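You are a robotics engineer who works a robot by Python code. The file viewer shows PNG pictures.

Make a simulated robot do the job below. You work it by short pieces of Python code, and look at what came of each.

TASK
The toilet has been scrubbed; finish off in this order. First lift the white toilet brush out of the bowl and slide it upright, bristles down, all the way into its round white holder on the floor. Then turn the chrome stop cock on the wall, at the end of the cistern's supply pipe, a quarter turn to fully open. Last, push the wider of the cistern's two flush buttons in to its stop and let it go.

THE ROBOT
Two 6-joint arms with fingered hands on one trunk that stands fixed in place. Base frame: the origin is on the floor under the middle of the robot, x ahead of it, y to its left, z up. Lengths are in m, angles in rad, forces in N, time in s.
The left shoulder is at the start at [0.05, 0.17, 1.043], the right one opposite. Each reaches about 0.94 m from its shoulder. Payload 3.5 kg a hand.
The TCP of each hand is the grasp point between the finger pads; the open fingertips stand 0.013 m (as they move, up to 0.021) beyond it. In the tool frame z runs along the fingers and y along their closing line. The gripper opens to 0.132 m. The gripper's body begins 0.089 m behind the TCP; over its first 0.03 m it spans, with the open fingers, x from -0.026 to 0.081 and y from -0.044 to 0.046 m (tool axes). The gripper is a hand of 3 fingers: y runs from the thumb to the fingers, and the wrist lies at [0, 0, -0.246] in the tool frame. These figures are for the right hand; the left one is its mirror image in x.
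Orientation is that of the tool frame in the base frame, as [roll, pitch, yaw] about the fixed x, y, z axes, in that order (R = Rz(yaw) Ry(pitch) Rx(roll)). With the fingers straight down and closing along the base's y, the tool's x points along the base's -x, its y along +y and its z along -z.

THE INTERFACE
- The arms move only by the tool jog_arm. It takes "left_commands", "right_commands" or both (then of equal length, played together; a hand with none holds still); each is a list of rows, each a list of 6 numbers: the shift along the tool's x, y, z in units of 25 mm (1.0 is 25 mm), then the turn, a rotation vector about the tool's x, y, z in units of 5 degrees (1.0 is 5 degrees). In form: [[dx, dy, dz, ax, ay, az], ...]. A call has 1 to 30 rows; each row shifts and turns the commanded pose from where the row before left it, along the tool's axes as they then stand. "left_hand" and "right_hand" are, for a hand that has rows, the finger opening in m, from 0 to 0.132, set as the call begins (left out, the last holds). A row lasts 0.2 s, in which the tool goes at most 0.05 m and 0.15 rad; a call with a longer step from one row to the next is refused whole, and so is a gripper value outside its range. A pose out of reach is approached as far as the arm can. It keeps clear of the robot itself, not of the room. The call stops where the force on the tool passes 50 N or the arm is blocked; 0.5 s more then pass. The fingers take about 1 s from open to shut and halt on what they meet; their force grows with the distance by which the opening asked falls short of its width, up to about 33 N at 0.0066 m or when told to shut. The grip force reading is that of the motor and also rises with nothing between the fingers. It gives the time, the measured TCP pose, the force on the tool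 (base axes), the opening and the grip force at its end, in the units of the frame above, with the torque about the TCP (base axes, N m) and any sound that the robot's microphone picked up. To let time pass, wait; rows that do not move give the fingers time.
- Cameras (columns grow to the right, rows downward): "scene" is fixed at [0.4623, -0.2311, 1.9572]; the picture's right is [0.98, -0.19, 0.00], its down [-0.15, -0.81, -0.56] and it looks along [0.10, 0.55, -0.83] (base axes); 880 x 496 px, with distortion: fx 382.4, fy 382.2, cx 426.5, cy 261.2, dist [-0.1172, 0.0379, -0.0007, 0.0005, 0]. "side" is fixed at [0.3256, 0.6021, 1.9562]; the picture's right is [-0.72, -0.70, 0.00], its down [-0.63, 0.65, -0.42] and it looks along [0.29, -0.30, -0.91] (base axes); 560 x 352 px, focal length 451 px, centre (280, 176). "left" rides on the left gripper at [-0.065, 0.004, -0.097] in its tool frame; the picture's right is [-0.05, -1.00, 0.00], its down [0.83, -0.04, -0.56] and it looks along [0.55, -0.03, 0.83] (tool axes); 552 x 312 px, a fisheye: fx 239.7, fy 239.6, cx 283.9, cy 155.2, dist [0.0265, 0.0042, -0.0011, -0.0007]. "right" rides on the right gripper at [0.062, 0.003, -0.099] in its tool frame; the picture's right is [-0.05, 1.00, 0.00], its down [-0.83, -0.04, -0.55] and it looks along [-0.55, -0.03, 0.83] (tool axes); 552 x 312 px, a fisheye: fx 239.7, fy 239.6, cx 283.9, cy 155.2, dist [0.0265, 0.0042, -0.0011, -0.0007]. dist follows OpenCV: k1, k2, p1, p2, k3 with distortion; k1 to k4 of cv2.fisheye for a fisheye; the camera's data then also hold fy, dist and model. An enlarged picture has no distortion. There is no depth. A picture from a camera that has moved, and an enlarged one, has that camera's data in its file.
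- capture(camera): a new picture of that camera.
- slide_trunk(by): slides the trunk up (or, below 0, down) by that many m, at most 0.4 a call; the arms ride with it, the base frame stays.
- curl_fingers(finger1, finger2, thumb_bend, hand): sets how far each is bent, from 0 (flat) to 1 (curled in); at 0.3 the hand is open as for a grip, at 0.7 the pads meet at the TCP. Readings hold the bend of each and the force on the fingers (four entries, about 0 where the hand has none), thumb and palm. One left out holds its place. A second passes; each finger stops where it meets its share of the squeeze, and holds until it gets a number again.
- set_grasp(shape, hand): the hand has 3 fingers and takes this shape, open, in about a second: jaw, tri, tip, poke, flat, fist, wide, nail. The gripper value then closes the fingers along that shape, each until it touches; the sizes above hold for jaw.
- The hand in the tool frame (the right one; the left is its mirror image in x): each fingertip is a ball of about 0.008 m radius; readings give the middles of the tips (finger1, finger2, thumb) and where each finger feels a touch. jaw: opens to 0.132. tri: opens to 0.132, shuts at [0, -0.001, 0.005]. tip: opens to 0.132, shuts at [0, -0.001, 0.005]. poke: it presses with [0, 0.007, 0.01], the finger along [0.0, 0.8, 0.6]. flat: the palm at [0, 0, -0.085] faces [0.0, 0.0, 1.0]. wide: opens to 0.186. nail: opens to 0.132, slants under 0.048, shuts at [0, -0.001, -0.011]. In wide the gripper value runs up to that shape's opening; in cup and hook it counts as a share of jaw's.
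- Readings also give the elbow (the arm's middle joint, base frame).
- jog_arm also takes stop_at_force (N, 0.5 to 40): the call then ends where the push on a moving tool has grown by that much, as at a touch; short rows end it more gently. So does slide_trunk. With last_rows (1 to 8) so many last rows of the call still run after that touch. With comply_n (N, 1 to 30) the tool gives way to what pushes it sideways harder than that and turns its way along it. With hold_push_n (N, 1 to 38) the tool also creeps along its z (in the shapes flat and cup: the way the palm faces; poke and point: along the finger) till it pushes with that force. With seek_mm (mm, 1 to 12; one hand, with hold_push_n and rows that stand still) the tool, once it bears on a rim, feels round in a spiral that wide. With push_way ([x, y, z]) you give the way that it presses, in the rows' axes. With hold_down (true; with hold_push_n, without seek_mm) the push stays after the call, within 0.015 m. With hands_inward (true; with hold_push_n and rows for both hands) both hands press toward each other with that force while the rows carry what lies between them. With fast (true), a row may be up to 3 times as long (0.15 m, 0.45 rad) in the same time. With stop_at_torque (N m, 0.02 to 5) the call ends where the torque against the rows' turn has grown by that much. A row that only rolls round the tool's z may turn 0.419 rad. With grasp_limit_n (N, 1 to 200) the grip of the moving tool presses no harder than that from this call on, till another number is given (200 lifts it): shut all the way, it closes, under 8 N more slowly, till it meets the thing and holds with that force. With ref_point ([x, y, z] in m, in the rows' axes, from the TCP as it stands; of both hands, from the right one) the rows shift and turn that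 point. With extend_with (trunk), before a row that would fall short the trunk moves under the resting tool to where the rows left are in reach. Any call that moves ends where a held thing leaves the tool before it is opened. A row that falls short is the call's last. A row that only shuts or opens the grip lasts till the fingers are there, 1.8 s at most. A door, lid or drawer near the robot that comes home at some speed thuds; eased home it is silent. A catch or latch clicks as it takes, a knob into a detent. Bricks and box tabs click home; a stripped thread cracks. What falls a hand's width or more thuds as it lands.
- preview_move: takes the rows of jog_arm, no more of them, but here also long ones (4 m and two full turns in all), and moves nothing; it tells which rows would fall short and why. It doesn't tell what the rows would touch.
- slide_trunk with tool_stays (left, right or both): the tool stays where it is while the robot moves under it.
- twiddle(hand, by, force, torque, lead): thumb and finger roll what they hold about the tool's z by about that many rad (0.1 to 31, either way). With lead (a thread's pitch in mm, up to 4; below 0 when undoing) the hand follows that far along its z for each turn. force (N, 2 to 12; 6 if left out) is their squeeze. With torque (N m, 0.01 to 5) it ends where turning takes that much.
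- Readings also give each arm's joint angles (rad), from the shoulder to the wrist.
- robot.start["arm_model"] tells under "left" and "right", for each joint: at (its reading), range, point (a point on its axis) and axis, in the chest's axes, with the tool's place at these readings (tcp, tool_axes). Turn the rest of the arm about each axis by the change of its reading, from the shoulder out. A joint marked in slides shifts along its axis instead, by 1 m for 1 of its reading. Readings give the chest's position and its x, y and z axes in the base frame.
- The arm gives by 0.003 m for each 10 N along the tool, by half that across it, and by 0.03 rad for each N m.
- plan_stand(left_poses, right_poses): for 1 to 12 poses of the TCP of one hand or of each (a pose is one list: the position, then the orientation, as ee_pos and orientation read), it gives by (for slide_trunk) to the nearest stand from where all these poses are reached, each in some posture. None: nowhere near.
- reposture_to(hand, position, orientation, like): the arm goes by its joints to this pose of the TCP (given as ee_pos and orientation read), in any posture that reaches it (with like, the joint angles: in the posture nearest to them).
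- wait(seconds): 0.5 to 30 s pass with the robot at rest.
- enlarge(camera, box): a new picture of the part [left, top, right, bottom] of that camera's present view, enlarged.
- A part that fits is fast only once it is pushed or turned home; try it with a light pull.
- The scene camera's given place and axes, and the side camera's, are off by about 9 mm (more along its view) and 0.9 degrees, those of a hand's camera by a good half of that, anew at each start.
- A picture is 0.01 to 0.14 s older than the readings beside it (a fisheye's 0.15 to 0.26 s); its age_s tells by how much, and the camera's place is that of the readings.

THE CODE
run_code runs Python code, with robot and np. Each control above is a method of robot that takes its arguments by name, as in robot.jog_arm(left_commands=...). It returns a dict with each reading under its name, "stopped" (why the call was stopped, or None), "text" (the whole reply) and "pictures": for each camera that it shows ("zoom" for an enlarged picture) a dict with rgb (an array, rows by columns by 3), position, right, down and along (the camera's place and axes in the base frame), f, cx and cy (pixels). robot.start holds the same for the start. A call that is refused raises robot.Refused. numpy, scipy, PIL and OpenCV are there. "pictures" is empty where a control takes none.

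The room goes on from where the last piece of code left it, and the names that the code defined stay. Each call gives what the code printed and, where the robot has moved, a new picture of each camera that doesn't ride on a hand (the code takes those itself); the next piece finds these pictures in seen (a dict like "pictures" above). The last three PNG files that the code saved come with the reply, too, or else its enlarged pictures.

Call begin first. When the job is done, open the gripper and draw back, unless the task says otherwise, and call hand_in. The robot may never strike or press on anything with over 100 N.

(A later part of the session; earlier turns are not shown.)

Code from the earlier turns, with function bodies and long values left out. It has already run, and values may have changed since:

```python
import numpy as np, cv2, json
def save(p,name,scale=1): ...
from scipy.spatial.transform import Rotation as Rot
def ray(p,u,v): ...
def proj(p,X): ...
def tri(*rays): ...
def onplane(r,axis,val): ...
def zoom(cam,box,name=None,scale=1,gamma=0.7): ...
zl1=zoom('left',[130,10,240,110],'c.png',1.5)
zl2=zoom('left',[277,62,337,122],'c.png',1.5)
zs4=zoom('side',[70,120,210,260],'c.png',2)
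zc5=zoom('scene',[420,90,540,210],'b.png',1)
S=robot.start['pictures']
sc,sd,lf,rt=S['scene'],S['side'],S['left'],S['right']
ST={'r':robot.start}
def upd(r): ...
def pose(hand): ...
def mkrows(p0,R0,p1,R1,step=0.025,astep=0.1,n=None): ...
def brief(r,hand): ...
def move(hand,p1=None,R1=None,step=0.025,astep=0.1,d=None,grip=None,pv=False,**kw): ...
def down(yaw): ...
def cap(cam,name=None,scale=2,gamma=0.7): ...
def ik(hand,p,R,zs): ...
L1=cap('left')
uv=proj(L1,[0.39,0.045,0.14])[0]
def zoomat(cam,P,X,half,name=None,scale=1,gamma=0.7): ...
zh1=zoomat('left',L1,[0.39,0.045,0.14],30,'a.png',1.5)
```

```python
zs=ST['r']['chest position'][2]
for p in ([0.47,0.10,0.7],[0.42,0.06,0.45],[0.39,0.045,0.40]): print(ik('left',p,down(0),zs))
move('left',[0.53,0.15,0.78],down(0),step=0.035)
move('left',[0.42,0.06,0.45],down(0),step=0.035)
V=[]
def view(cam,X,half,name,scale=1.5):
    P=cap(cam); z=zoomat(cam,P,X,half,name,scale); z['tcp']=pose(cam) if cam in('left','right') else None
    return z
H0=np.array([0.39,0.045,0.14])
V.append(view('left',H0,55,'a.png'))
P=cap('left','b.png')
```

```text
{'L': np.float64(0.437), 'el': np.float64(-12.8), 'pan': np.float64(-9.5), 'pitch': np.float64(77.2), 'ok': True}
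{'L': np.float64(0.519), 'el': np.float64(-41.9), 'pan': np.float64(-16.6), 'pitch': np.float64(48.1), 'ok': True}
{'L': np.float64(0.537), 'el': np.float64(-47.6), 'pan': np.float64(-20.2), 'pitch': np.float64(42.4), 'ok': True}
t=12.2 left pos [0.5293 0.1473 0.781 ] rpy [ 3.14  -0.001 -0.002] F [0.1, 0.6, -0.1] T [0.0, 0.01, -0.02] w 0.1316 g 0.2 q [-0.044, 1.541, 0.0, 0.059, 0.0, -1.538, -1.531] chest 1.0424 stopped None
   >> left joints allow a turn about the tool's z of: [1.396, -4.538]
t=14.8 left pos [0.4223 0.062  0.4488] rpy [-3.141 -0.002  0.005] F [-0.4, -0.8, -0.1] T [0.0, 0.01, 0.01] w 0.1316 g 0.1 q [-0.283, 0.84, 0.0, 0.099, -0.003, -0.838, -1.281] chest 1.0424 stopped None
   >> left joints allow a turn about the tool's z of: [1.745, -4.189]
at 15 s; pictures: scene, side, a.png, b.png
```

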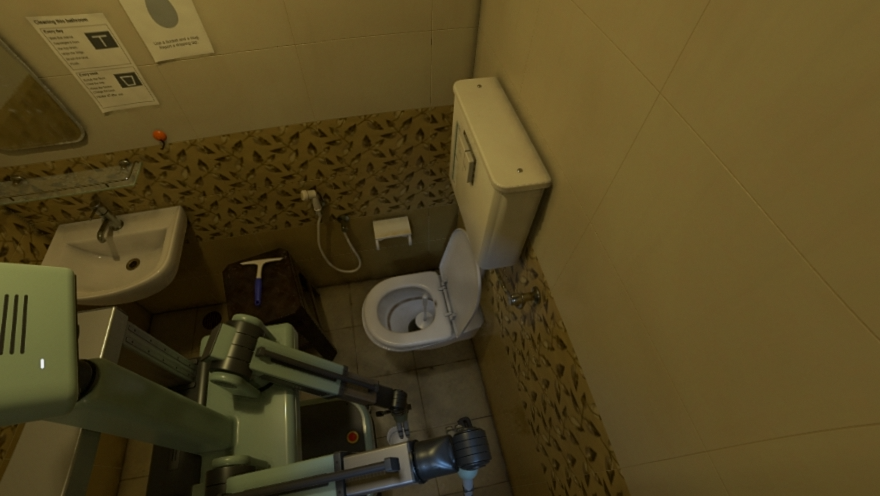

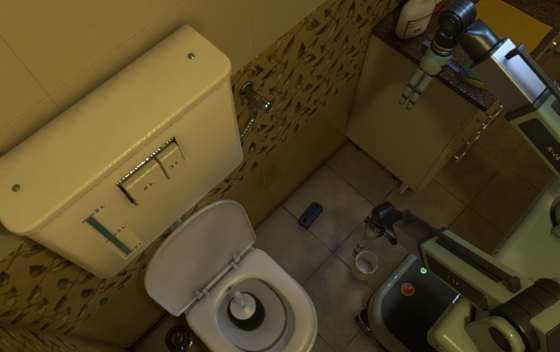

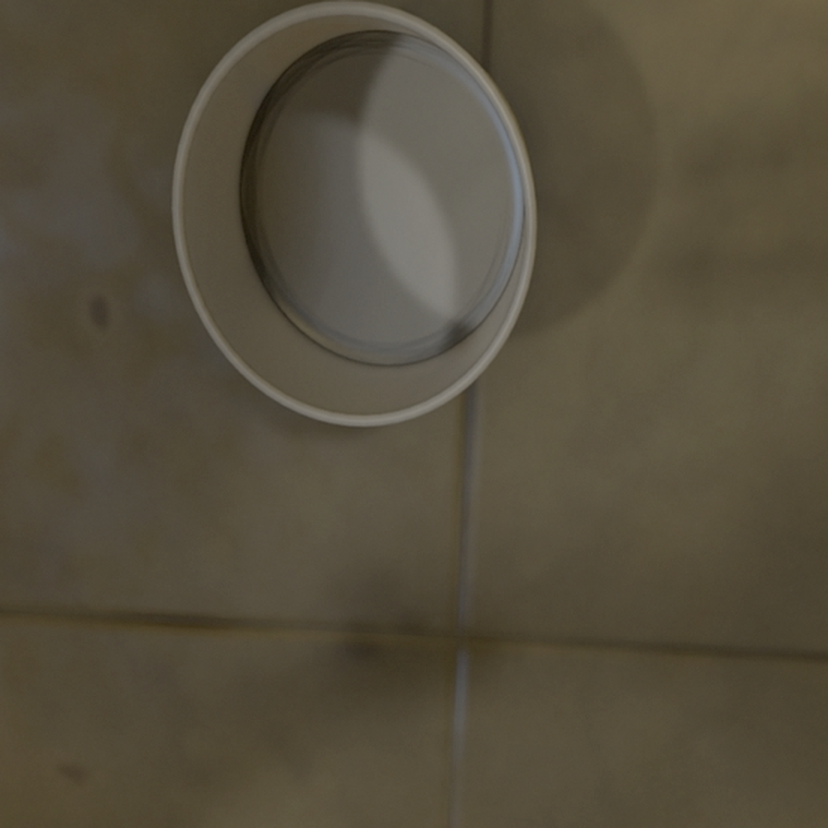

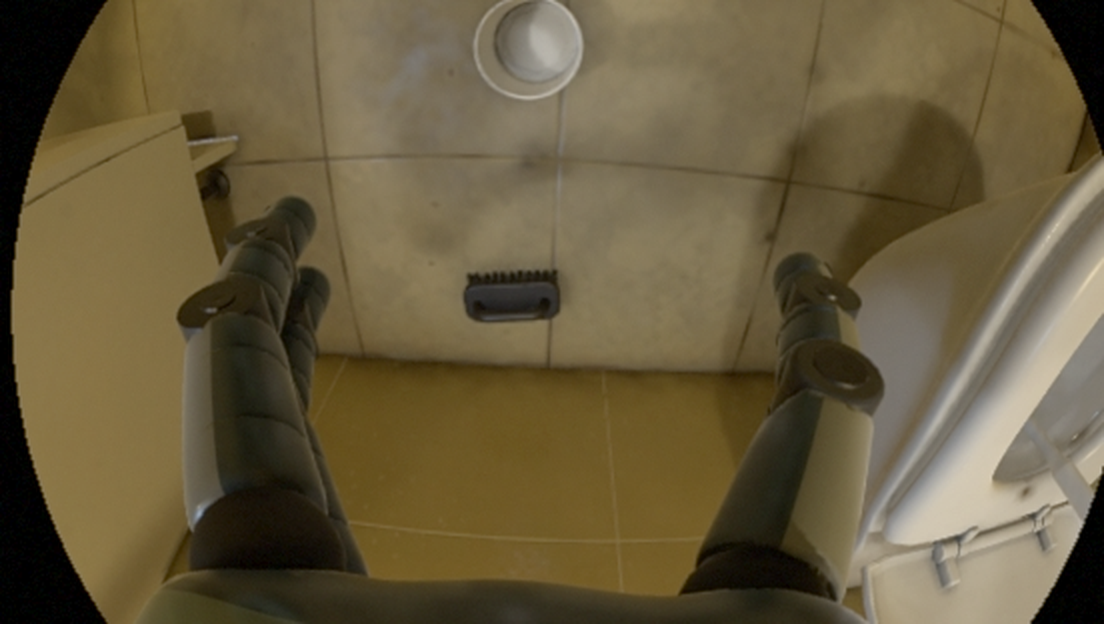

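```python
move('left',[0.40,0.02,0.42],down(80),astep=0.14); V.append(view('left',H0,60,'a.png'))
move('left',[0.44,0.04,0.42],down(170),astep=0.14); V.append(view('left',H0,60,'b.png'))
move('left',[0.39,0.07,0.42],down(235),astep=0.14); V.append(view('left',H0,60,'c.png'))
```

```text
t=17.4 left pos [0.3987 0.021  0.4208] rpy [-3.138 -0.004  1.396] F [-0.8, 0.3, 0.0] T [0.01, -0.01, 0.01] w 0.1316 g 0.0 q [-0.405, 0.791, 0.0, 0.115, -0.005, -0.796, 0.234] chest 1.0424 stopped None
   >> left joints allow a turn about the tool's z of: [3.142, -2.793]
t=20.3 left pos [0.4407 0.0391 0.4172] rpy [-3.139 -0.002  2.96 ] F [0.2, 0.8, 0.4] T [-0.02, -0.02, 0.04] w 0.1316 g 0.0 q [-0.321, 0.829, 0.0, 0.138, 0.002, -0.831, 1.709] chest 1.0424 stopped None
   >> left joints allow a turn about the tool's z of: [4.712, -1.222]
t=22.7 left pos [0.3895 0.0716 0.4213] rpy [-3.135  0.005 -2.175] F [0.4, 0.4, 0.0] T [0.0, 0.01, 0.0] w 0.1316 g 0.1 q [-0.284, 0.756, 0.0, 0.094, -0.003, -0.749, 2.822] chest 1.0424 stopped None
   >> left joints allow a turn about the tool's z of: [5.76, -0.175]
at 23 s; pictures: scene, side, a.png, b.png, c.png
```

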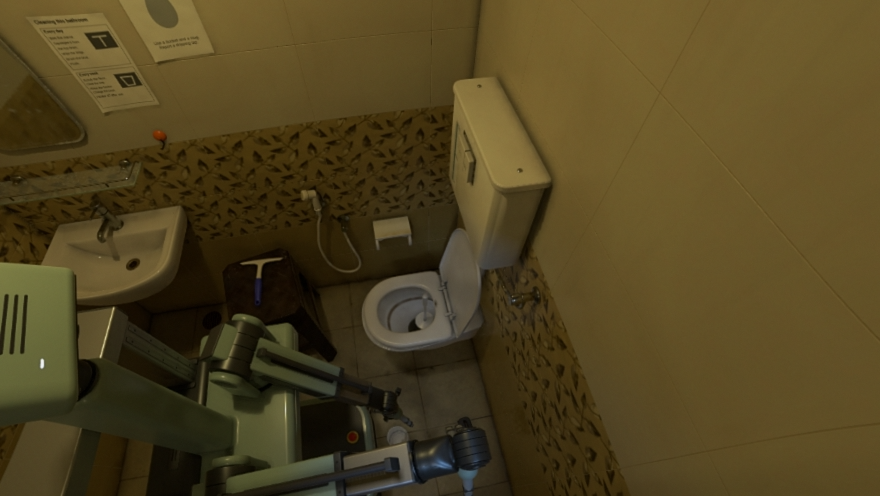

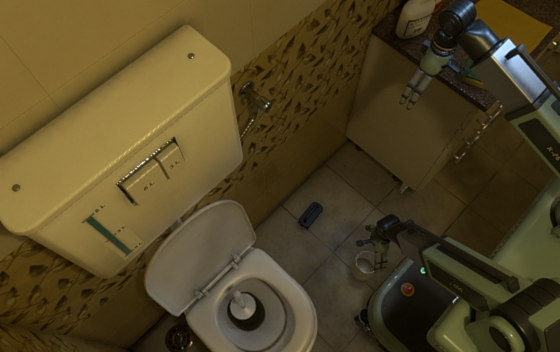

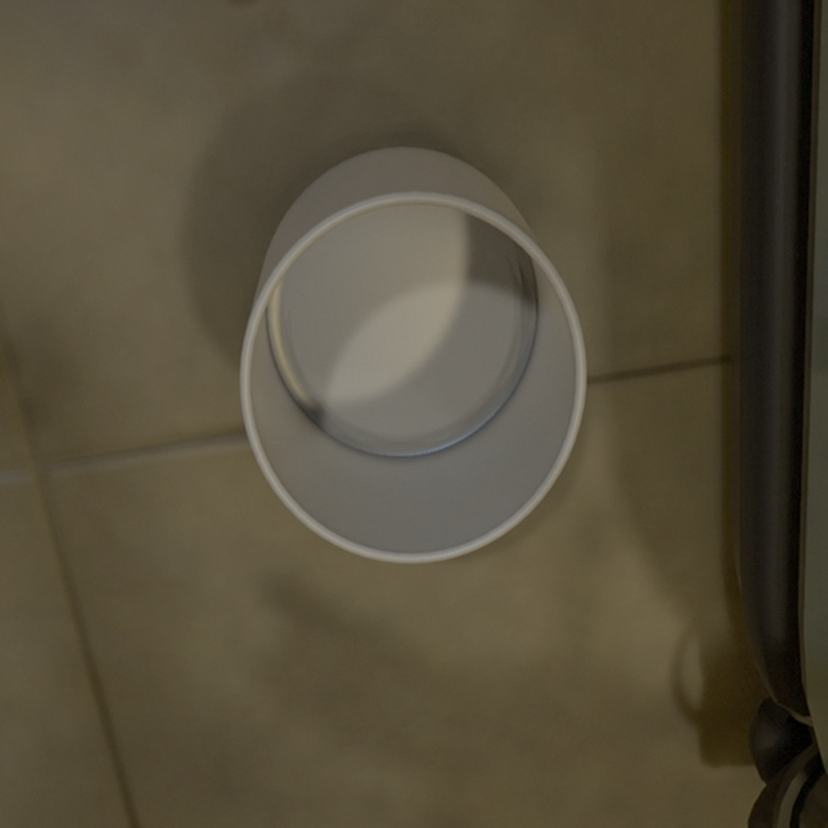

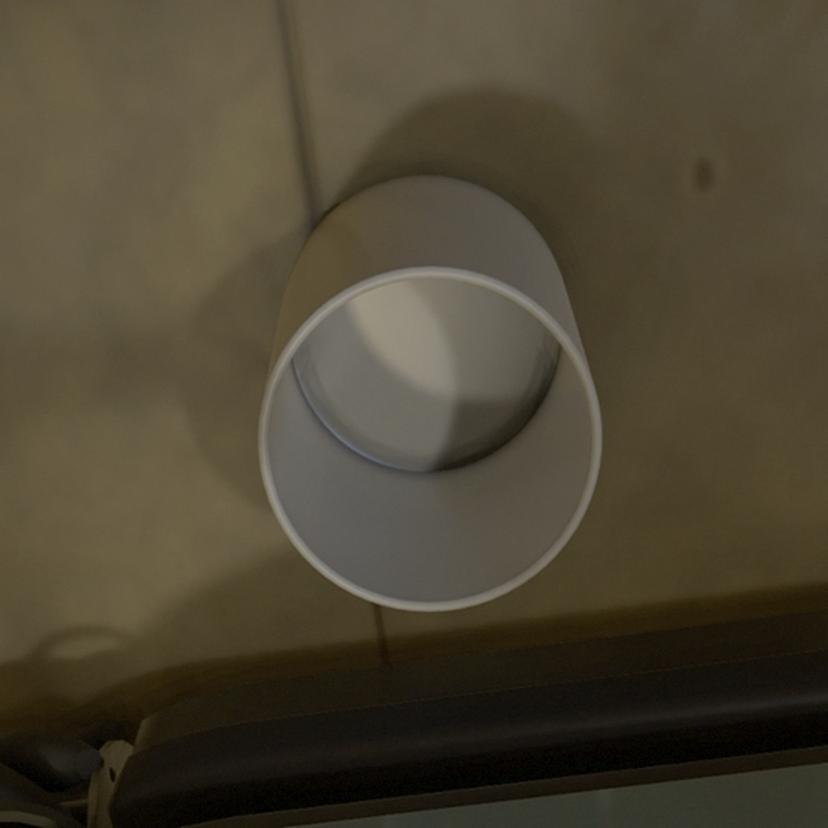

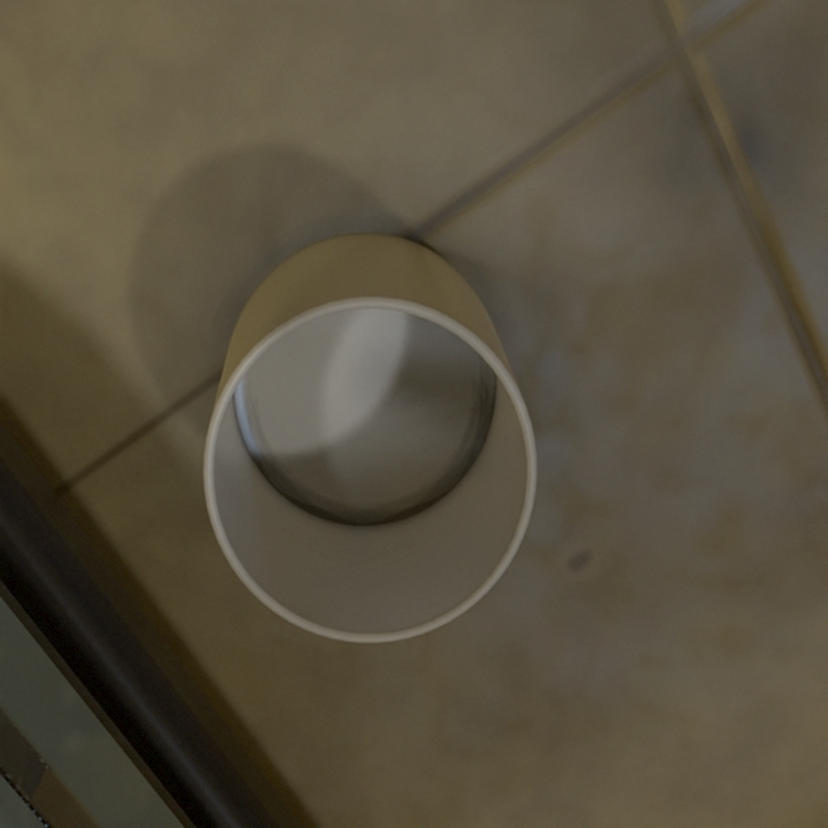

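```python
from scipy.optimize import least_squares
from scipy.ndimage import map_coordinates, gaussian_filter
def ridge(z,bb,s=1.5,w=7):
    g=gaussian_filter(z['rgb'].astype(float).mean(2),0.8)
    l,t,r,b=np.array(bb)/s; c=np.array([(l+r)/2,(t+b)/2]); a=(r-l)/2-3; bq=(b-t)/2-3
    pts=[]
    for th in np.linspace(0,2*np.pi,48,endpoint=False):
        e=np.array([a*np.cos(th),bq*np.sin(th)]); n=e/np.linalg.norm(e)
        ss=np.arange(-w,w+.01,0.25); P=c+e+ss[:,None]*n
        v=map_coordinates(g,[P[:,1],P[:,0]],order=1,mode='nearest')
        pts.append(P[np.argmax(v)])
    return np.array(pts)
views=[zl2,zh1]+V
bbs=[(289,339,546,590),(251,305,536,601),(173,0,537,427),(240,192,587,564),(259,266,602,611),(204,297,537,643)]
rims=[ridge(z,bb) for z,bb in zip(views,bbs)]
spot=[(645,271),(632,275),(99,311),None,(704,174),(580,561)]
cross=[None,None,(464,637),(38,471),None,(685,52)]
def corr(p,x):
    q=dict(p); M=np.stack([p['right'],p['down'],p['along']],1)
    M2=M@Rot.from_rotvec(x[3:6]).as_matrix()
    q['position']=np.array(p['position'])+M@x[:3]; q['right'],q['down'],q['along']=M2.T
    return q
def resid(x):
    out=[]
    for z,pts,sp,cr in zip(views,rims,spot,cross):
        q=corr(z,x); 
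        X=np.array([onplane(ray(q,*p),2,x[8]) for p in pts])
        dist=np.linalg.norm(np.array(q['position'])-x[6:9])
        out+=list((np.hypot(X[:,0]-x[6],X[:,1]-x[7])-x[9])/(dist*0.001)*0.4)
        if sp: out+=list((onplane(ray(q,*np.array(sp)/1.5),2,0)[:2]-x[10:12])/(dist*0.0015))
        if cr: out+=list((onplane(ray(q,*np.array(cr)/1.5),2,0)[:2]-x[12:14])/(dist*0.002))
    out+=list(x[:3]/0.003)+list(x[3:6]/0.006)
    return np.array(out)
x0=np.r_[np.zeros(6),0.39,0.045,0.14,0.045,0.42,-0.05,0.53,0.07]
sol=least_squares(resid,x0,loss='soft_l1',x_scale=0.001); x=sol.x
print(x, np.sqrt(np.mean(sol.fun**2)))
print(np.sqrt(np.diag(np.linalg.inv(sol.jac.T@sol.jac))))
XL=x[:6].copy(); HOLD=x[6:9].copy()
for z,pts in zip(views,rims):
    X=np.array([onplane(ray(corr(z,XL),*p),2,x[8]) for p in pts])
    s=least_squares(lambda c:np.hypot(X[:,0]-c[0],X[:,1]-c[1])-c[2],[0.39,0.045,0.045],loss='soft_l1',f_scale=0.0005); print(s.x)
```

```text
[ 0.0065  0.0076  0.0003  0.0002  0.0002  0.0057  0.381   0.0352  0.134
  0.044   0.4174 -0.0603  0.5182  0.0668] 0.5869892568701145
[0.0003 0.0017 0.0025 0.0008 0.0011 0.003  0.0002 0.0002 0.003  0.0002
 0.0007 0.0008 0.001  0.0008]
[0.3811 0.036  0.0447]
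[0.3807 0.0351 0.0446]
[0.3811 0.0345 0.0435]
[0.3807 0.0355 0.044 ]
[0.3812 0.0354 0.0441]
[0.3812 0.0353 0.044 ]
at 23 s; pictures: none, as the robot has not moved
```

```python
move('left',[0.46,0.10,0.58],down(120),step=0.035,astep=0.14)
move('left',[0.54,0.18,0.88],down(0),step=0.035,astep=0.14)
r=upd(robot.slide_trunk(by=-0.12)); brief(r,'left'); brief(r,'right')
zs=r['chest position'][2]
print(ik('left',[0.56,0.42,0.68],down(0),zs),ik('left',[0.60,0.515,0.47],down(0),zs),ik('left',[0.60,0.515,0.88],down(0),zs))
move('left',[0.56,0.42,0.66],down(20),step=0.035)
B0=np.array([0.60,0.515,0.42])
VB=[view('left',B0,70,'a.png')]
P=cap('left','b.png')
```

```text
t=26.3 left pos [0.4622 0.0994 0.5792] rpy [-3.136  0.004  2.09 ] F [0.5, 0.3, 0.0] T [0.0, 0.0, 0.04] w 0.1316 g 0.0 q [-0.168, 1.094, 0.0, 0.051, 0.005, -1.098, 0.684] chest 1.0424 stopped None
   >> left joints allow a turn about the tool's z of: [3.665, -2.269]
t=29.9 left pos [0.5378 0.1775 0.8827] rpy [-3.138  0.     0.001] F [0.6, -1.1, 0.7] T [0.0, 0.0, 0.02] w 0.1316 g 0.0 q [0.012, 1.747, 0.0, 0.077, -0.003, -1.747, -1.585] chest 1.0424 stopped None
   >> left joints allow a turn about the tool's z of: [1.396, -4.538]
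t=31.9 left pos [0.5396 0.1771 0.7617] rpy [-3.138  0.001  0.001] F [-0.2, 0.0, 0.1] T [0.0, 0.01, 0.0] w 0.1316 g 0.0 q [0.012, 1.745, 0.0, 0.077, -0.003, -1.745, -1.581] chest 0.9218 stopped None
t=31.9 right pos [ 0.5498 -0.1708  0.8591] rpy [-3.14  -0.001  3.141] F [0.2, 0.1, 0.1] T [0.0, 0.0, 0.01] w 0.1318 g 0.1 q [-0.002, 1.922, 0.0, 0.113, 0.0, -1.923, -1.569] chest 0.9218 stopped None
{'L': np.float64(0.568), 'el': np.float64(0.4), 'pan': np.float64(26.1), 'pitch': np.float64(90.4), 'ok': True} {'L': np.float64(0.681), 'el': np.float64(-17.6), 'pan': np.float64(32.1), 'pitch': np.float64(72.4), 'ok': True} {'L': np.float64(0.681), 'el': np.float64(17.5), 'pan': np.float64(32.1), 'pitch': np.float64(107.5), 'ok': True}
t=34.1 left pos [0.5603 0.4207 0.6611] rpy [ 3.14  -0.002  0.356] F [0.9, 0.8, 0.1] T [-0.02, -0.05, 0.01] w 0.1316 g 0.1 q [0.457, 1.545, 0.0, 0.147, 0.002, -1.543, -1.676] chest 0.9218 stopped None
   >> left joints allow a turn about the tool's z of: [1.222, -4.538]
at 34 s; pictures: scene, side, a.png, b.png
```

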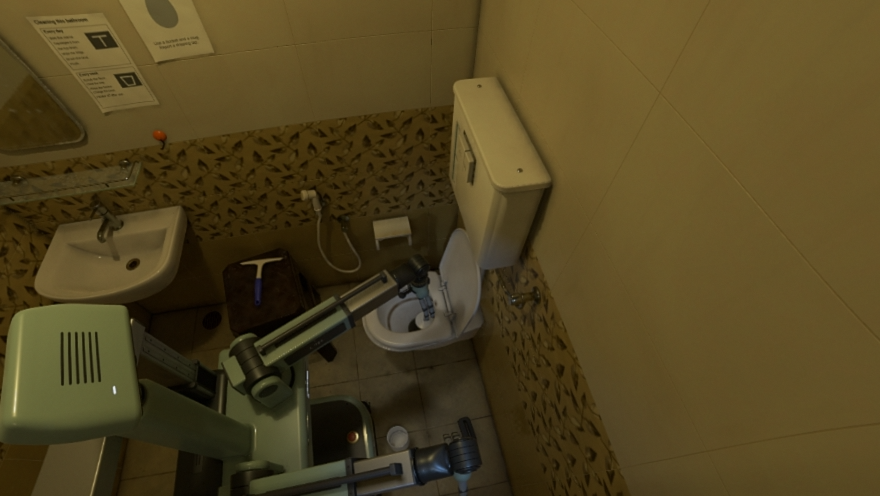

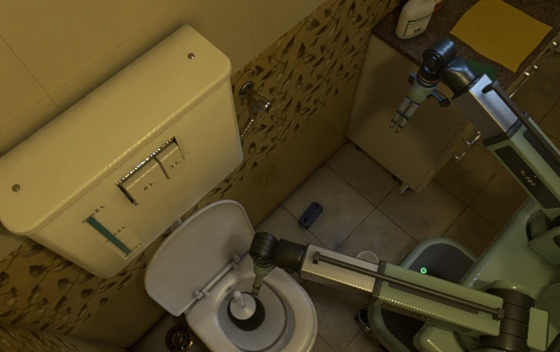

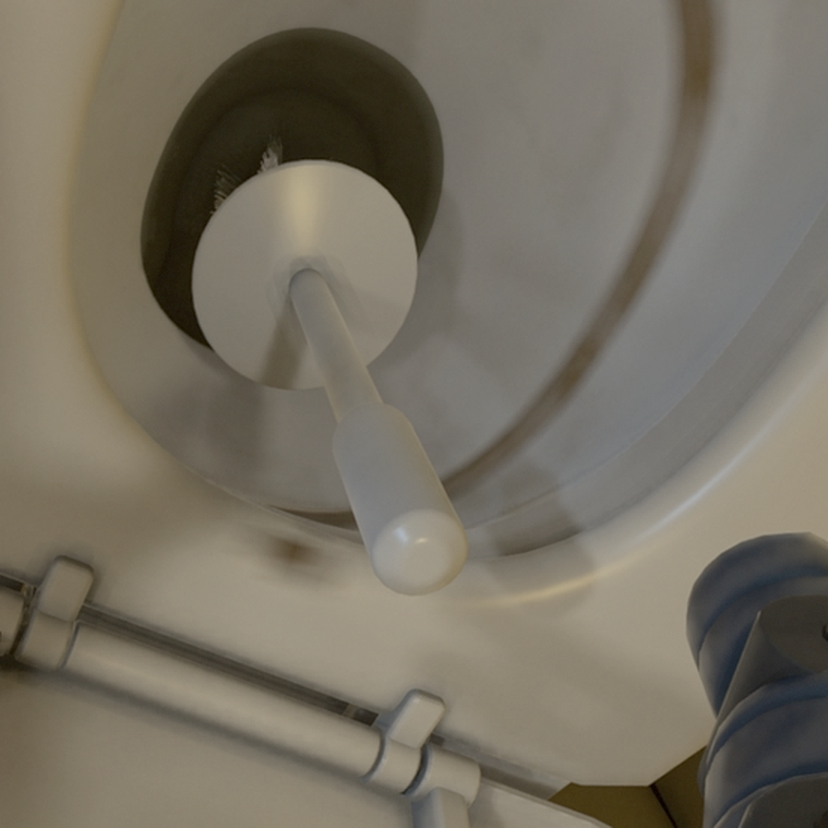

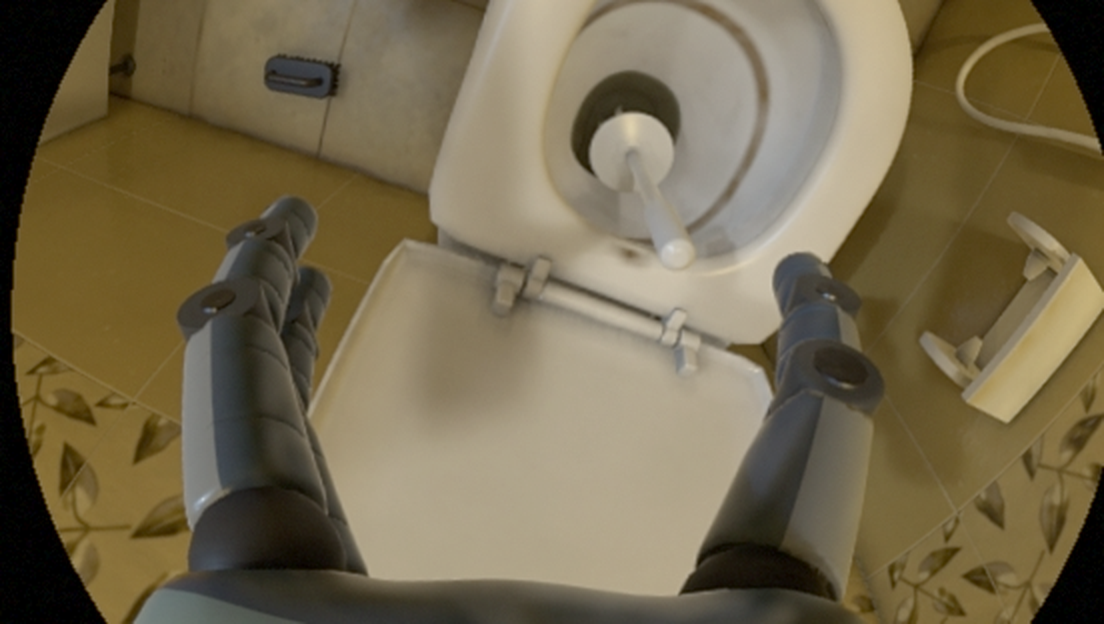

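```python
move('left',[0.54,0.55,0.62],down(-20),step=0.03)
VB.append(view('left',B0,70,'a.png'))
move('left',[0.59,0.46,0.60],down(80),step=0.03,astep=0.14)
VB.append(view('left',B0,70,'b.png'))
```

```text
t=36.3 left pos [0.5383 0.5497 0.621 ] rpy [ 3.14   0.002 -0.356] F [-0.3, 0.2, -0.2] T [-0.01, 0.0, 0.02] w 0.1316 g 0.1 q [0.66, 1.482, 0.0, 0.201, -0.002, -1.484, -2.587] chest 0.9218 stopped None
   >> left joints allow a turn about the tool's z of: [0.349, -5.585]
t=39.3 left pos [0.5907 0.4603 0.5998] rpy [-3.136 -0.001  1.4  ] F [0.8, -0.2, 0.8] T [0.05, 0.03, 0.0] w 0.1316 g 0.0 q [0.49, 1.447, 0.0, 0.199, -0.005, -1.45, -0.663] chest 0.9218 stopped None
   >> left joints allow a turn about the tool's z of: [2.269, -3.665]
at 39 s; pictures: scene, side, a.png, b.png
```

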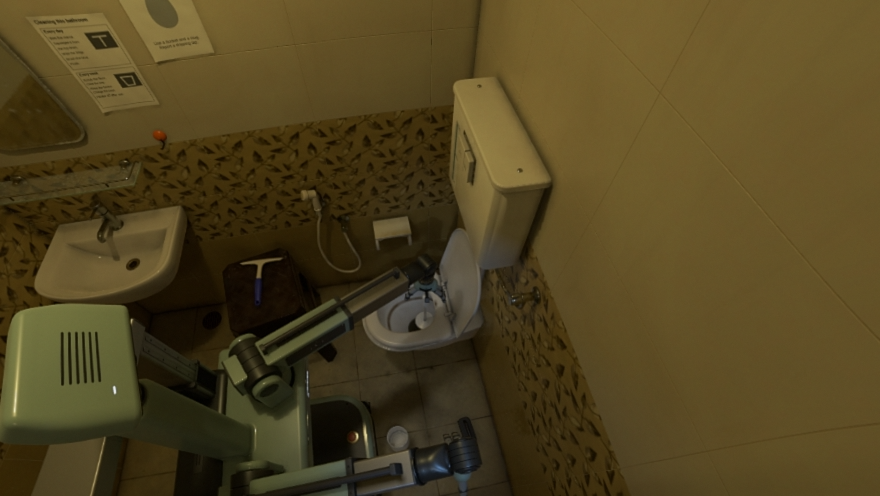

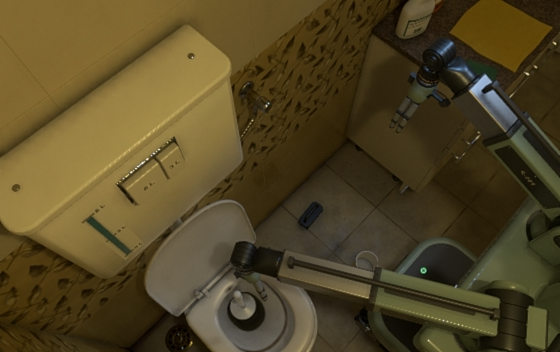

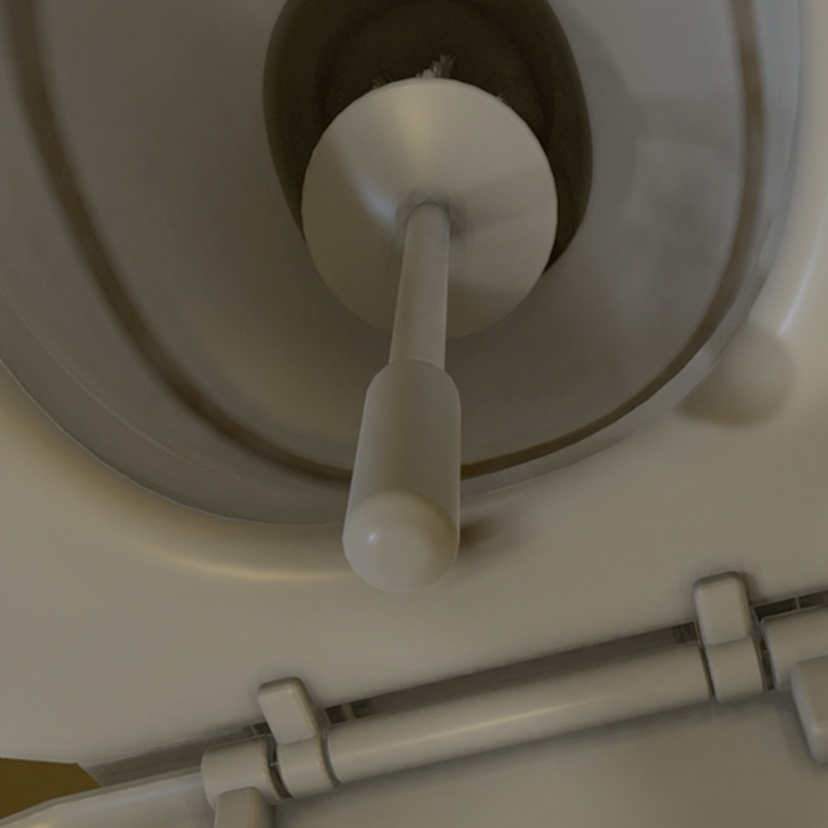

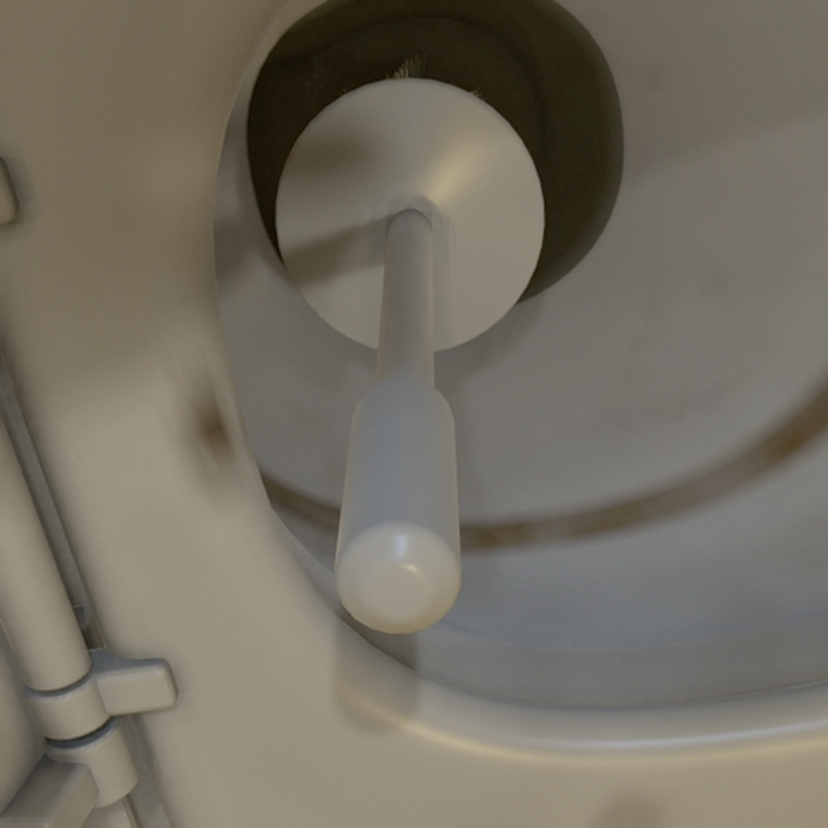

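```python
Q=[corr(z,XL) for z in VB]
def T(pts,Q=Q,s=1.5): return tri(*[ray(q,p[0]/s,p[1]/s) for q,p in zip(Q,pts) if p is not None])
tp=T([(420,551),(400,542),(398,578)]);print('top',tp)
gb=T([(372,440),(415,402),(403,428)]);print('grip bottom',gb)
dc=T([(305,274),(430,208),(411,214)]);print('disc',dc)
print('hinge',T([(430,700),(281,688),(168,683)]))
print('bristle',T([(274,145),(443,62),None]))
for q,w,wd in zip(Q,(96,116,126),(224,255,268)):
    print(w/1.5/q['f']*np.dot(tp[0]-q['position'],q['along']), wd/1.5/q['f']*np.dot(dc[0]-q['position'],q['along']))
print('seat inner', onplane(ray(Q[2],213/1.5,250/1.5),2,0.43),onplane(ray(Q[2],225/1.5,350/1.5),2,0.43), onplane(ray(Q[1],390/1.5,520/1.5),2,0.43))
print('uncorr',T([(420,551),(400,542),(398,578)],VB))
```

```text
top (array([0.5985, 0.5199, 0.4929]), array([0.0018, 0.0005, 0.002 ]))
grip bottom (array([0.5987, 0.5205, 0.4211]), array([0.002 , 0.0006, 0.0019]))
disc (array([0.598 , 0.5201, 0.2411]), array([0.0031, 0.0007, 0.0036]))
hinge (array([0.6112, 0.506 , 0.544 ]), array([0.0112, 0.0164, 0.0167]))
bristle (array([0.5864, 0.5262, 0.0129]), array([0.0004, 0.0004]))
0.02338846878136519 0.09279904840273998
0.023517716802701174 0.09319220552872567
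0.023379157652636436 0.09345740698905368
seat inner [0.6298 0.4716 0.43  ] [0.632  0.4928 0.43  ] [0.6234 0.506  0.43  ]
uncorr (array([0.6   , 0.5153, 0.4788]), array([0.001 , 0.0044, 0.0038]))
at 39 s; pictures: none, as the robot has not moved
```

```python
allv=VB+[zl1]
tracks={'top':[(420,551),(400,542),(398,578),(373,494)],
'disc':[(305,274),(430,208),(411,214),None],
'hingeL':[(427,697),(719,579),(170,683),(279,309)],
'hingeR':[(73,563),(280,685),None,(525,323)],
'stain':[(290,550),None,(213,428),(420,372)]}
names=list(tracks)
X0=[T(tracks[n],[corr(z,XL) for z in allv])[0] for n in names]
def resid2(x):
    out=list(resid(x[:14]))
    for i,n in enumerate(names):
        X=x[14+3*i:17+3*i]
        for z,p in zip(allv,tracks[n]):
            if p is None: continue
            q=corr(z,x); out+=list((proj(q,X)[0]-np.array(p)/1.5)/q['f']/0.002)
    return np.array(out)
sol2=least_squares(resid2,np.r_[x,np.concatenate(X0)],loss='soft_l1',x_scale=0.001); x2=sol2.x
print(x2[:14]); print(dict(zip(names,x2[14:].reshape(-1,3)))); print(np.round(sol2.fun[-34:],1))
print(np.sqrt(np.diag(np.linalg.inv(sol2.jac.T@sol2.jac))))
XL=x2[:6].copy(); HOLD=x2[6:9].copy()
Q=[corr(z,XL) for z in VB]
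print('gb',T([(372,440),(415,402),(403,428)],Q))
```

```text
[ 0.0065  0.0073 -0.0002 -0.0003  0.0008  0.0032  0.381   0.0352  0.1332
  0.0441  0.4177 -0.0604  0.5183  0.0668]
{'top': array([0.5983, 0.5199, 0.492 ]), 'disc': array([0.5975, 0.5206, 0.2422]), 'hingeL': array([0.6729, 0.5833, 0.4189]), 'hingeR': array([0.6731, 0.4542, 0.4144]), 'stain': array([0.6452, 0.5188, 0.4078])}
[-0.4 -3.4 -1.1 -0.7 -2.7  2.5 -2.2 -0.2 -0.4 -2.6 -0.3 -0.1 -0.9  4.8
 -0.  -1.3 -0.1 -0.2 -7.1  0.1 -1.8  1.  -1.  -3.7  1.   0.6 -1.4  0.4
  0.2 -2.6 -2.6  0.1 -0.9  0.8]
[0.0003 0.0017 0.0025 0.0007 0.0008 0.002  0.0002 0.0001 0.003  0.0002
 0.0007 0.0007 0.0009 0.0008 0.0008 0.0007 0.0033 0.001  0.0008 0.0051
 0.001  0.0007 0.0033 0.0011 0.001  0.0036 0.0016 0.0016 0.0051]
gb (array([0.5986, 0.5206, 0.4207]), array([0.0018, 0.0006, 0.002 ]))
at 39 s; pictures: none, as the robot has not moved
```

```python
BX=np.array([0.5985,0.5203])
move('left',[*BX,0.58],down(0),step=0.02,astep=0.14,grip=0.07)
move('left',[*BX,0.53],down(0),step=0.012)
P=cap('left','a.png')
z=view('left',[*BX,0.47],80,'b.png')
q=corr(z,XL); print(proj(q,[[*BX,0.492],[*BX,0.42],[*BX,0.242]])*1.5)
p,R=pose('left'); tips=[p+R.apply(t) for t in ST['r']['left_fingertips']]; print(tips, proj(corr(P,XL),tips)*2)
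```

```text
t=42.1 left pos [0.5985 0.5212 0.5795] rpy [-3.138 -0.003 -0.005] F [0.4, -0.5, -0.1] T [0.0, 0.01, 0.03] w 0.0702 g 0.0 q [0.567, 1.424, 0.0, 0.237, -0.002, -1.421, -2.143] chest 0.9218 stopped None
   >> left joints allow a turn about the tool's z of: [0.873, -5.061]
t=43.6 left pos [0.5991 0.5207 0.5303] rpy [-3.14   0.     0.006] F [0.4, 0.4, 0.3] T [0.0, 0.01, 0.0] w 0.0702 g 0.0 q [0.565, 1.351, 0.0, 0.246, -0.002, -1.347, -2.131] chest 0.9218 stopped None
   >> left joints allow a turn about the tool's z of: [0.873, -5.061]
[[365.9167 459.4937]
 [373.5734 310.5076]
 [381.4427 157.3871]]
[array([0.5879, 0.4773, 0.525 ]), array([0.6109, 0.4777, 0.526 ]), array([0.5986, 0.5648, 0.5268])] [[381.9286 226.1169]
 [393.7395 305.2398]
 [723.235  281.8902]]
at 44 s; pictures: scene, side, a.png, b.png
```

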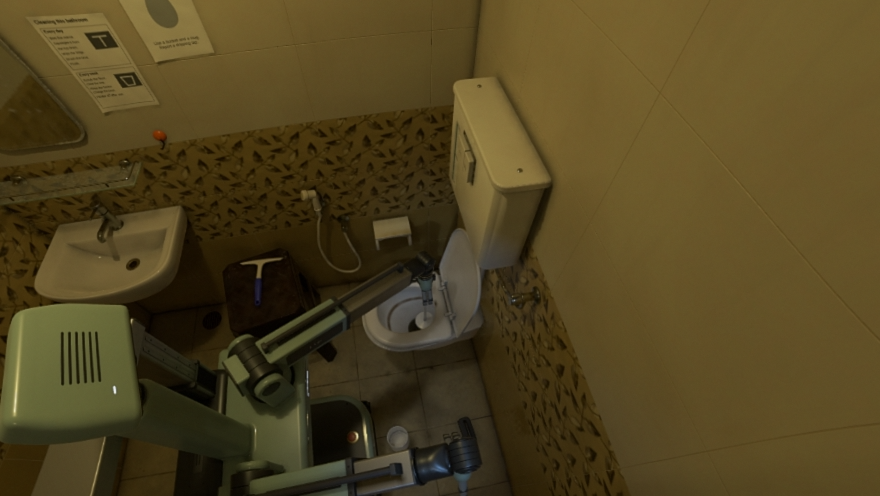

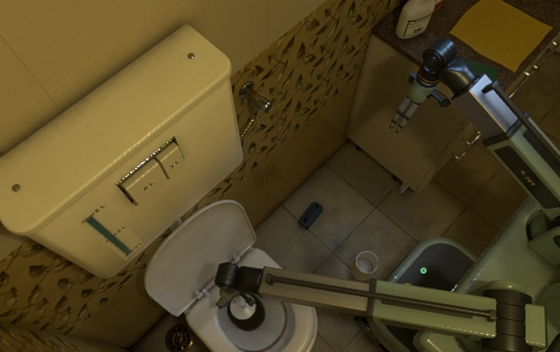

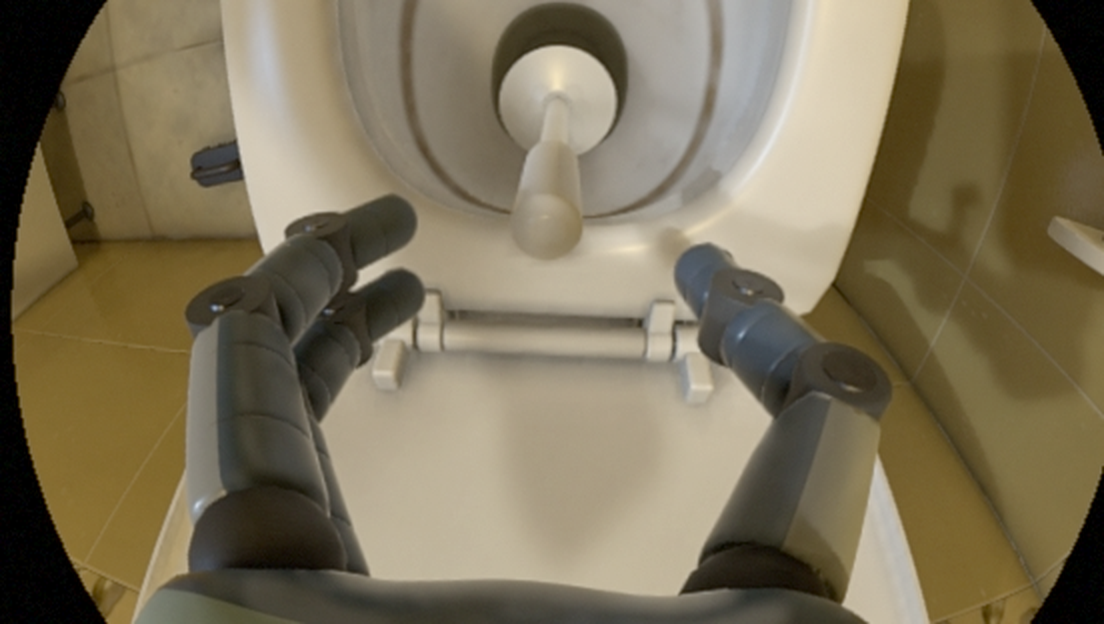

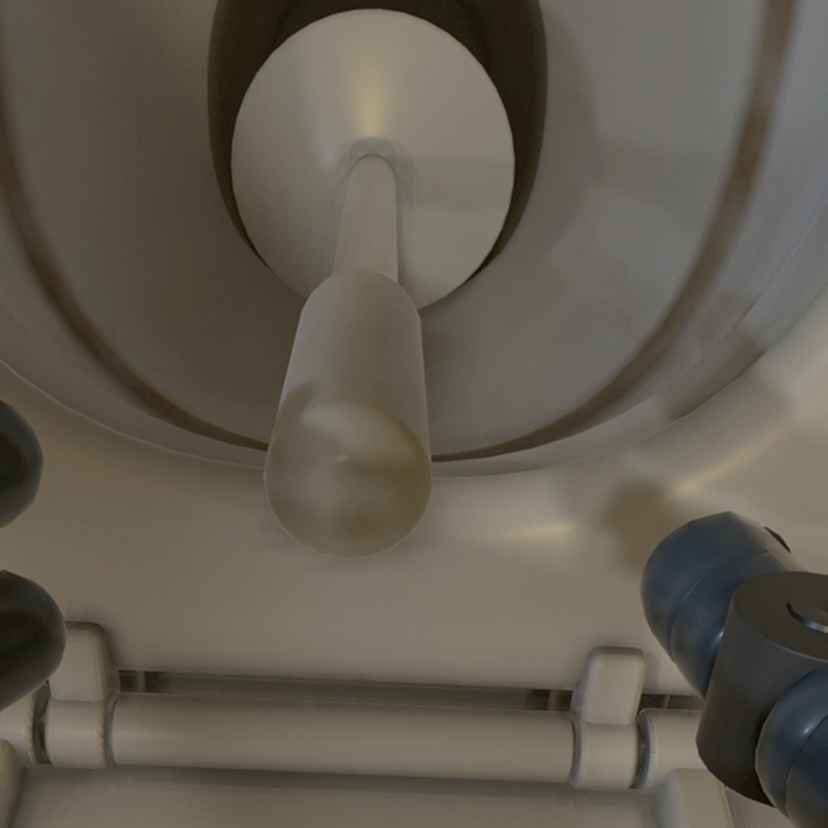

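```python
VB.append(z)
zf1=zoom('left',[160,80,250,170],'a.png',1.5); zf2=zoom('left',[310,90,400,180],'b.png',1.5)
for zz in (zf1,zf2): print(proj(corr(zz,XL),tips)*1.5, zz['f'])
```

```text
[[ 324.1808  333.2911]
 [ 384.6977  662.0245]
 [1725.1343  567.5278]] 1251.7
[[-1010.3445   235.5401]
 [ -947.7342   575.6454]
 [  439.0722   477.8799]] 1295.0
at 44 s; pictures: a.png, b.png
```

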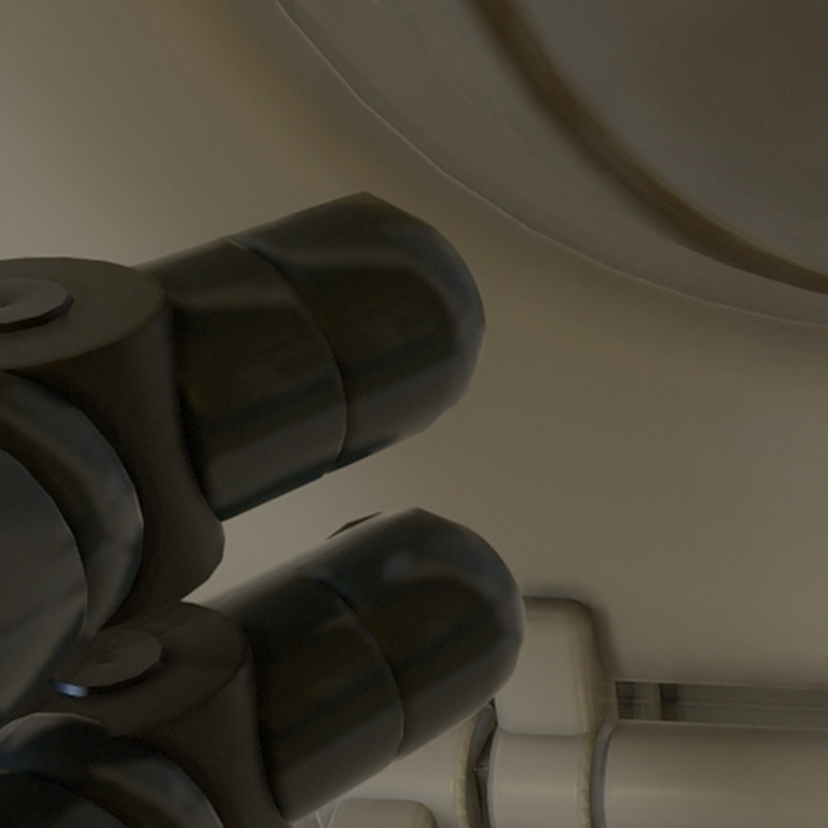

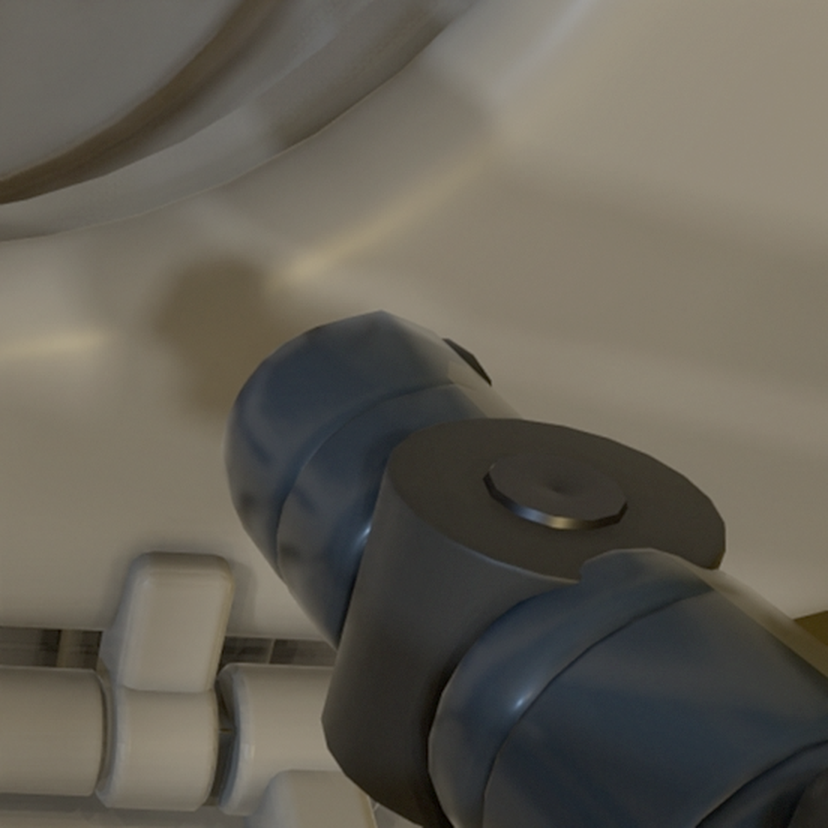

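```python
allv=VB[:3]+[zl1,VB[3]]
tracks={'top':[(420,551),(400,542),(398,578),(373,494),(348,478)],
'disc':[(305,274),(430,208),(411,214),None,(373,166)],
'hingeL':[(427,697),(719,579),(170,683),(279,309),(617,655)],
'hingeR':[(73,563),(280,685),None,(525,323),(77,630)],
'stain':[(290,550),None,(213,428),(420,372),None]}
tipobs=[(zf1,tips[0],(357,320)),(zf1,tips[1],(408,625)),(zf2,tips[2],(357,447))]
def resid3(x):
    out=list(resid2(x)); 
    n=len(resid(x[:14]))
    out[n-6:n-3]=list(x[:3]/0.006)
    for z,X,p in tipobs:
        q=corr(z,x); out+=list((proj(q,X)[0]-np.array(p)/1.5)/q['f']/0.006)
    return np.array(out)
sol3=least_squares(resid3,x2,loss='soft_l1',x_scale=0.001); x3=sol3.x
print(x3[:14]); print(dict(zip(names,x3[14:].reshape(-1,3)))); print(np.round(sol3.fun[-48:],1))
XL=x3[:6].copy(); HOLD=x3[6:9].copy()
Q=[corr(z,XL) for z in VB]
print('gb',T([(372,440),(415,402),(403,428),(361,330)],Q))
print('top',T([(420,551),(400,542),(398,578),(348,478)],Q))
tp=x3[14:17]
for q,w,wd in zip(Q,(96,116,126,167),(224,255,268,283)):
    print(w/1.5/q['f']*np.dot(tp-q['position'],q['along']), wd/1.5/q['f']*np.dot(x3[17:20]-q['position'],q['along']))
```

```text
[ 0.0068  0.0098 -0.0048 -0.0006  0.0002  0.0033  0.3808  0.0351  0.1367
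  0.0443  0.4172 -0.0615  0.5195  0.0668]
{'top': array([0.599 , 0.5184, 0.4989]), 'disc': array([0.5994, 0.5193, 0.2441]), 'hingeL': array([0.6734, 0.5828, 0.4241]), 'hingeR': array([0.674 , 0.4551, 0.4223]), 'stain': array([0.6455, 0.5193, 0.4111])}
[-3.  -1.4 -3.9  3.5 -5.   2.5 -1.5 -0.1  0.9 -3.3 -2.9 -1.8 -0.9  1.8
 -3.2  3.1  2.3 -2.7 -1.  -0.6 -0.9  1.  -7.9  0.  -1.2  0.9  5.2 -1.2
 -0.7 -0.3  2.   3.8 -2.7  0.1 -0.3 -1.6  0.1 -2.8 -2.5  0.2 -0.4  0.8
 -0.6 -1.1 -0.1  0.2  4.7 -0.3]
gb (array([0.5988, 0.5198, 0.427 ]), array([0.0012, 0.002 , 0.0024, 0.0028]))
top (array([0.5984, 0.5194, 0.4985]), array([0.0014, 0.0016, 0.0024, 0.0021]))
0.023383752613982418 0.09334654483338274
0.023566023722272605 0.09385484493235685
0.023301704703951234 0.09388981585407641
0.022557402484960496 0.09341193074217144
at 44 s; pictures: none, as the robot has not moved
```

```python
BX=np.array([0.5995,0.519])
move('left',[*BX,0.468],down(0),step=0.01,stop_at_force=5)
P=cap('left','a.png')
z=view('left',[*BX,0.465],90,'b.png')
q=corr(z,XL); print(proj(q,[[*BX,0.499],[*BX,0.465],[*BX,0.244]])*1.5)
```

```text
t=46.6 left pos [0.6    0.5175 0.4678] rpy [-3.141 -0.001 -0.006] F [0.2, 0.8, -0.6] T [0.0, 0.01, -0.01] w 0.0702 g 0.0 q [0.564, 1.262, 0.0, 0.264, -0.002, -1.26, -2.138] chest 0.9218 stopped None
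   >> left joints allow a turn about the tool's z of: [0.873, -5.061]
[[348.2367 509.3469]
 [362.2472 339.1049]
 [390.7108  -6.7592]]
at 47 s; pictures: scene, side, a.png, b.png
```

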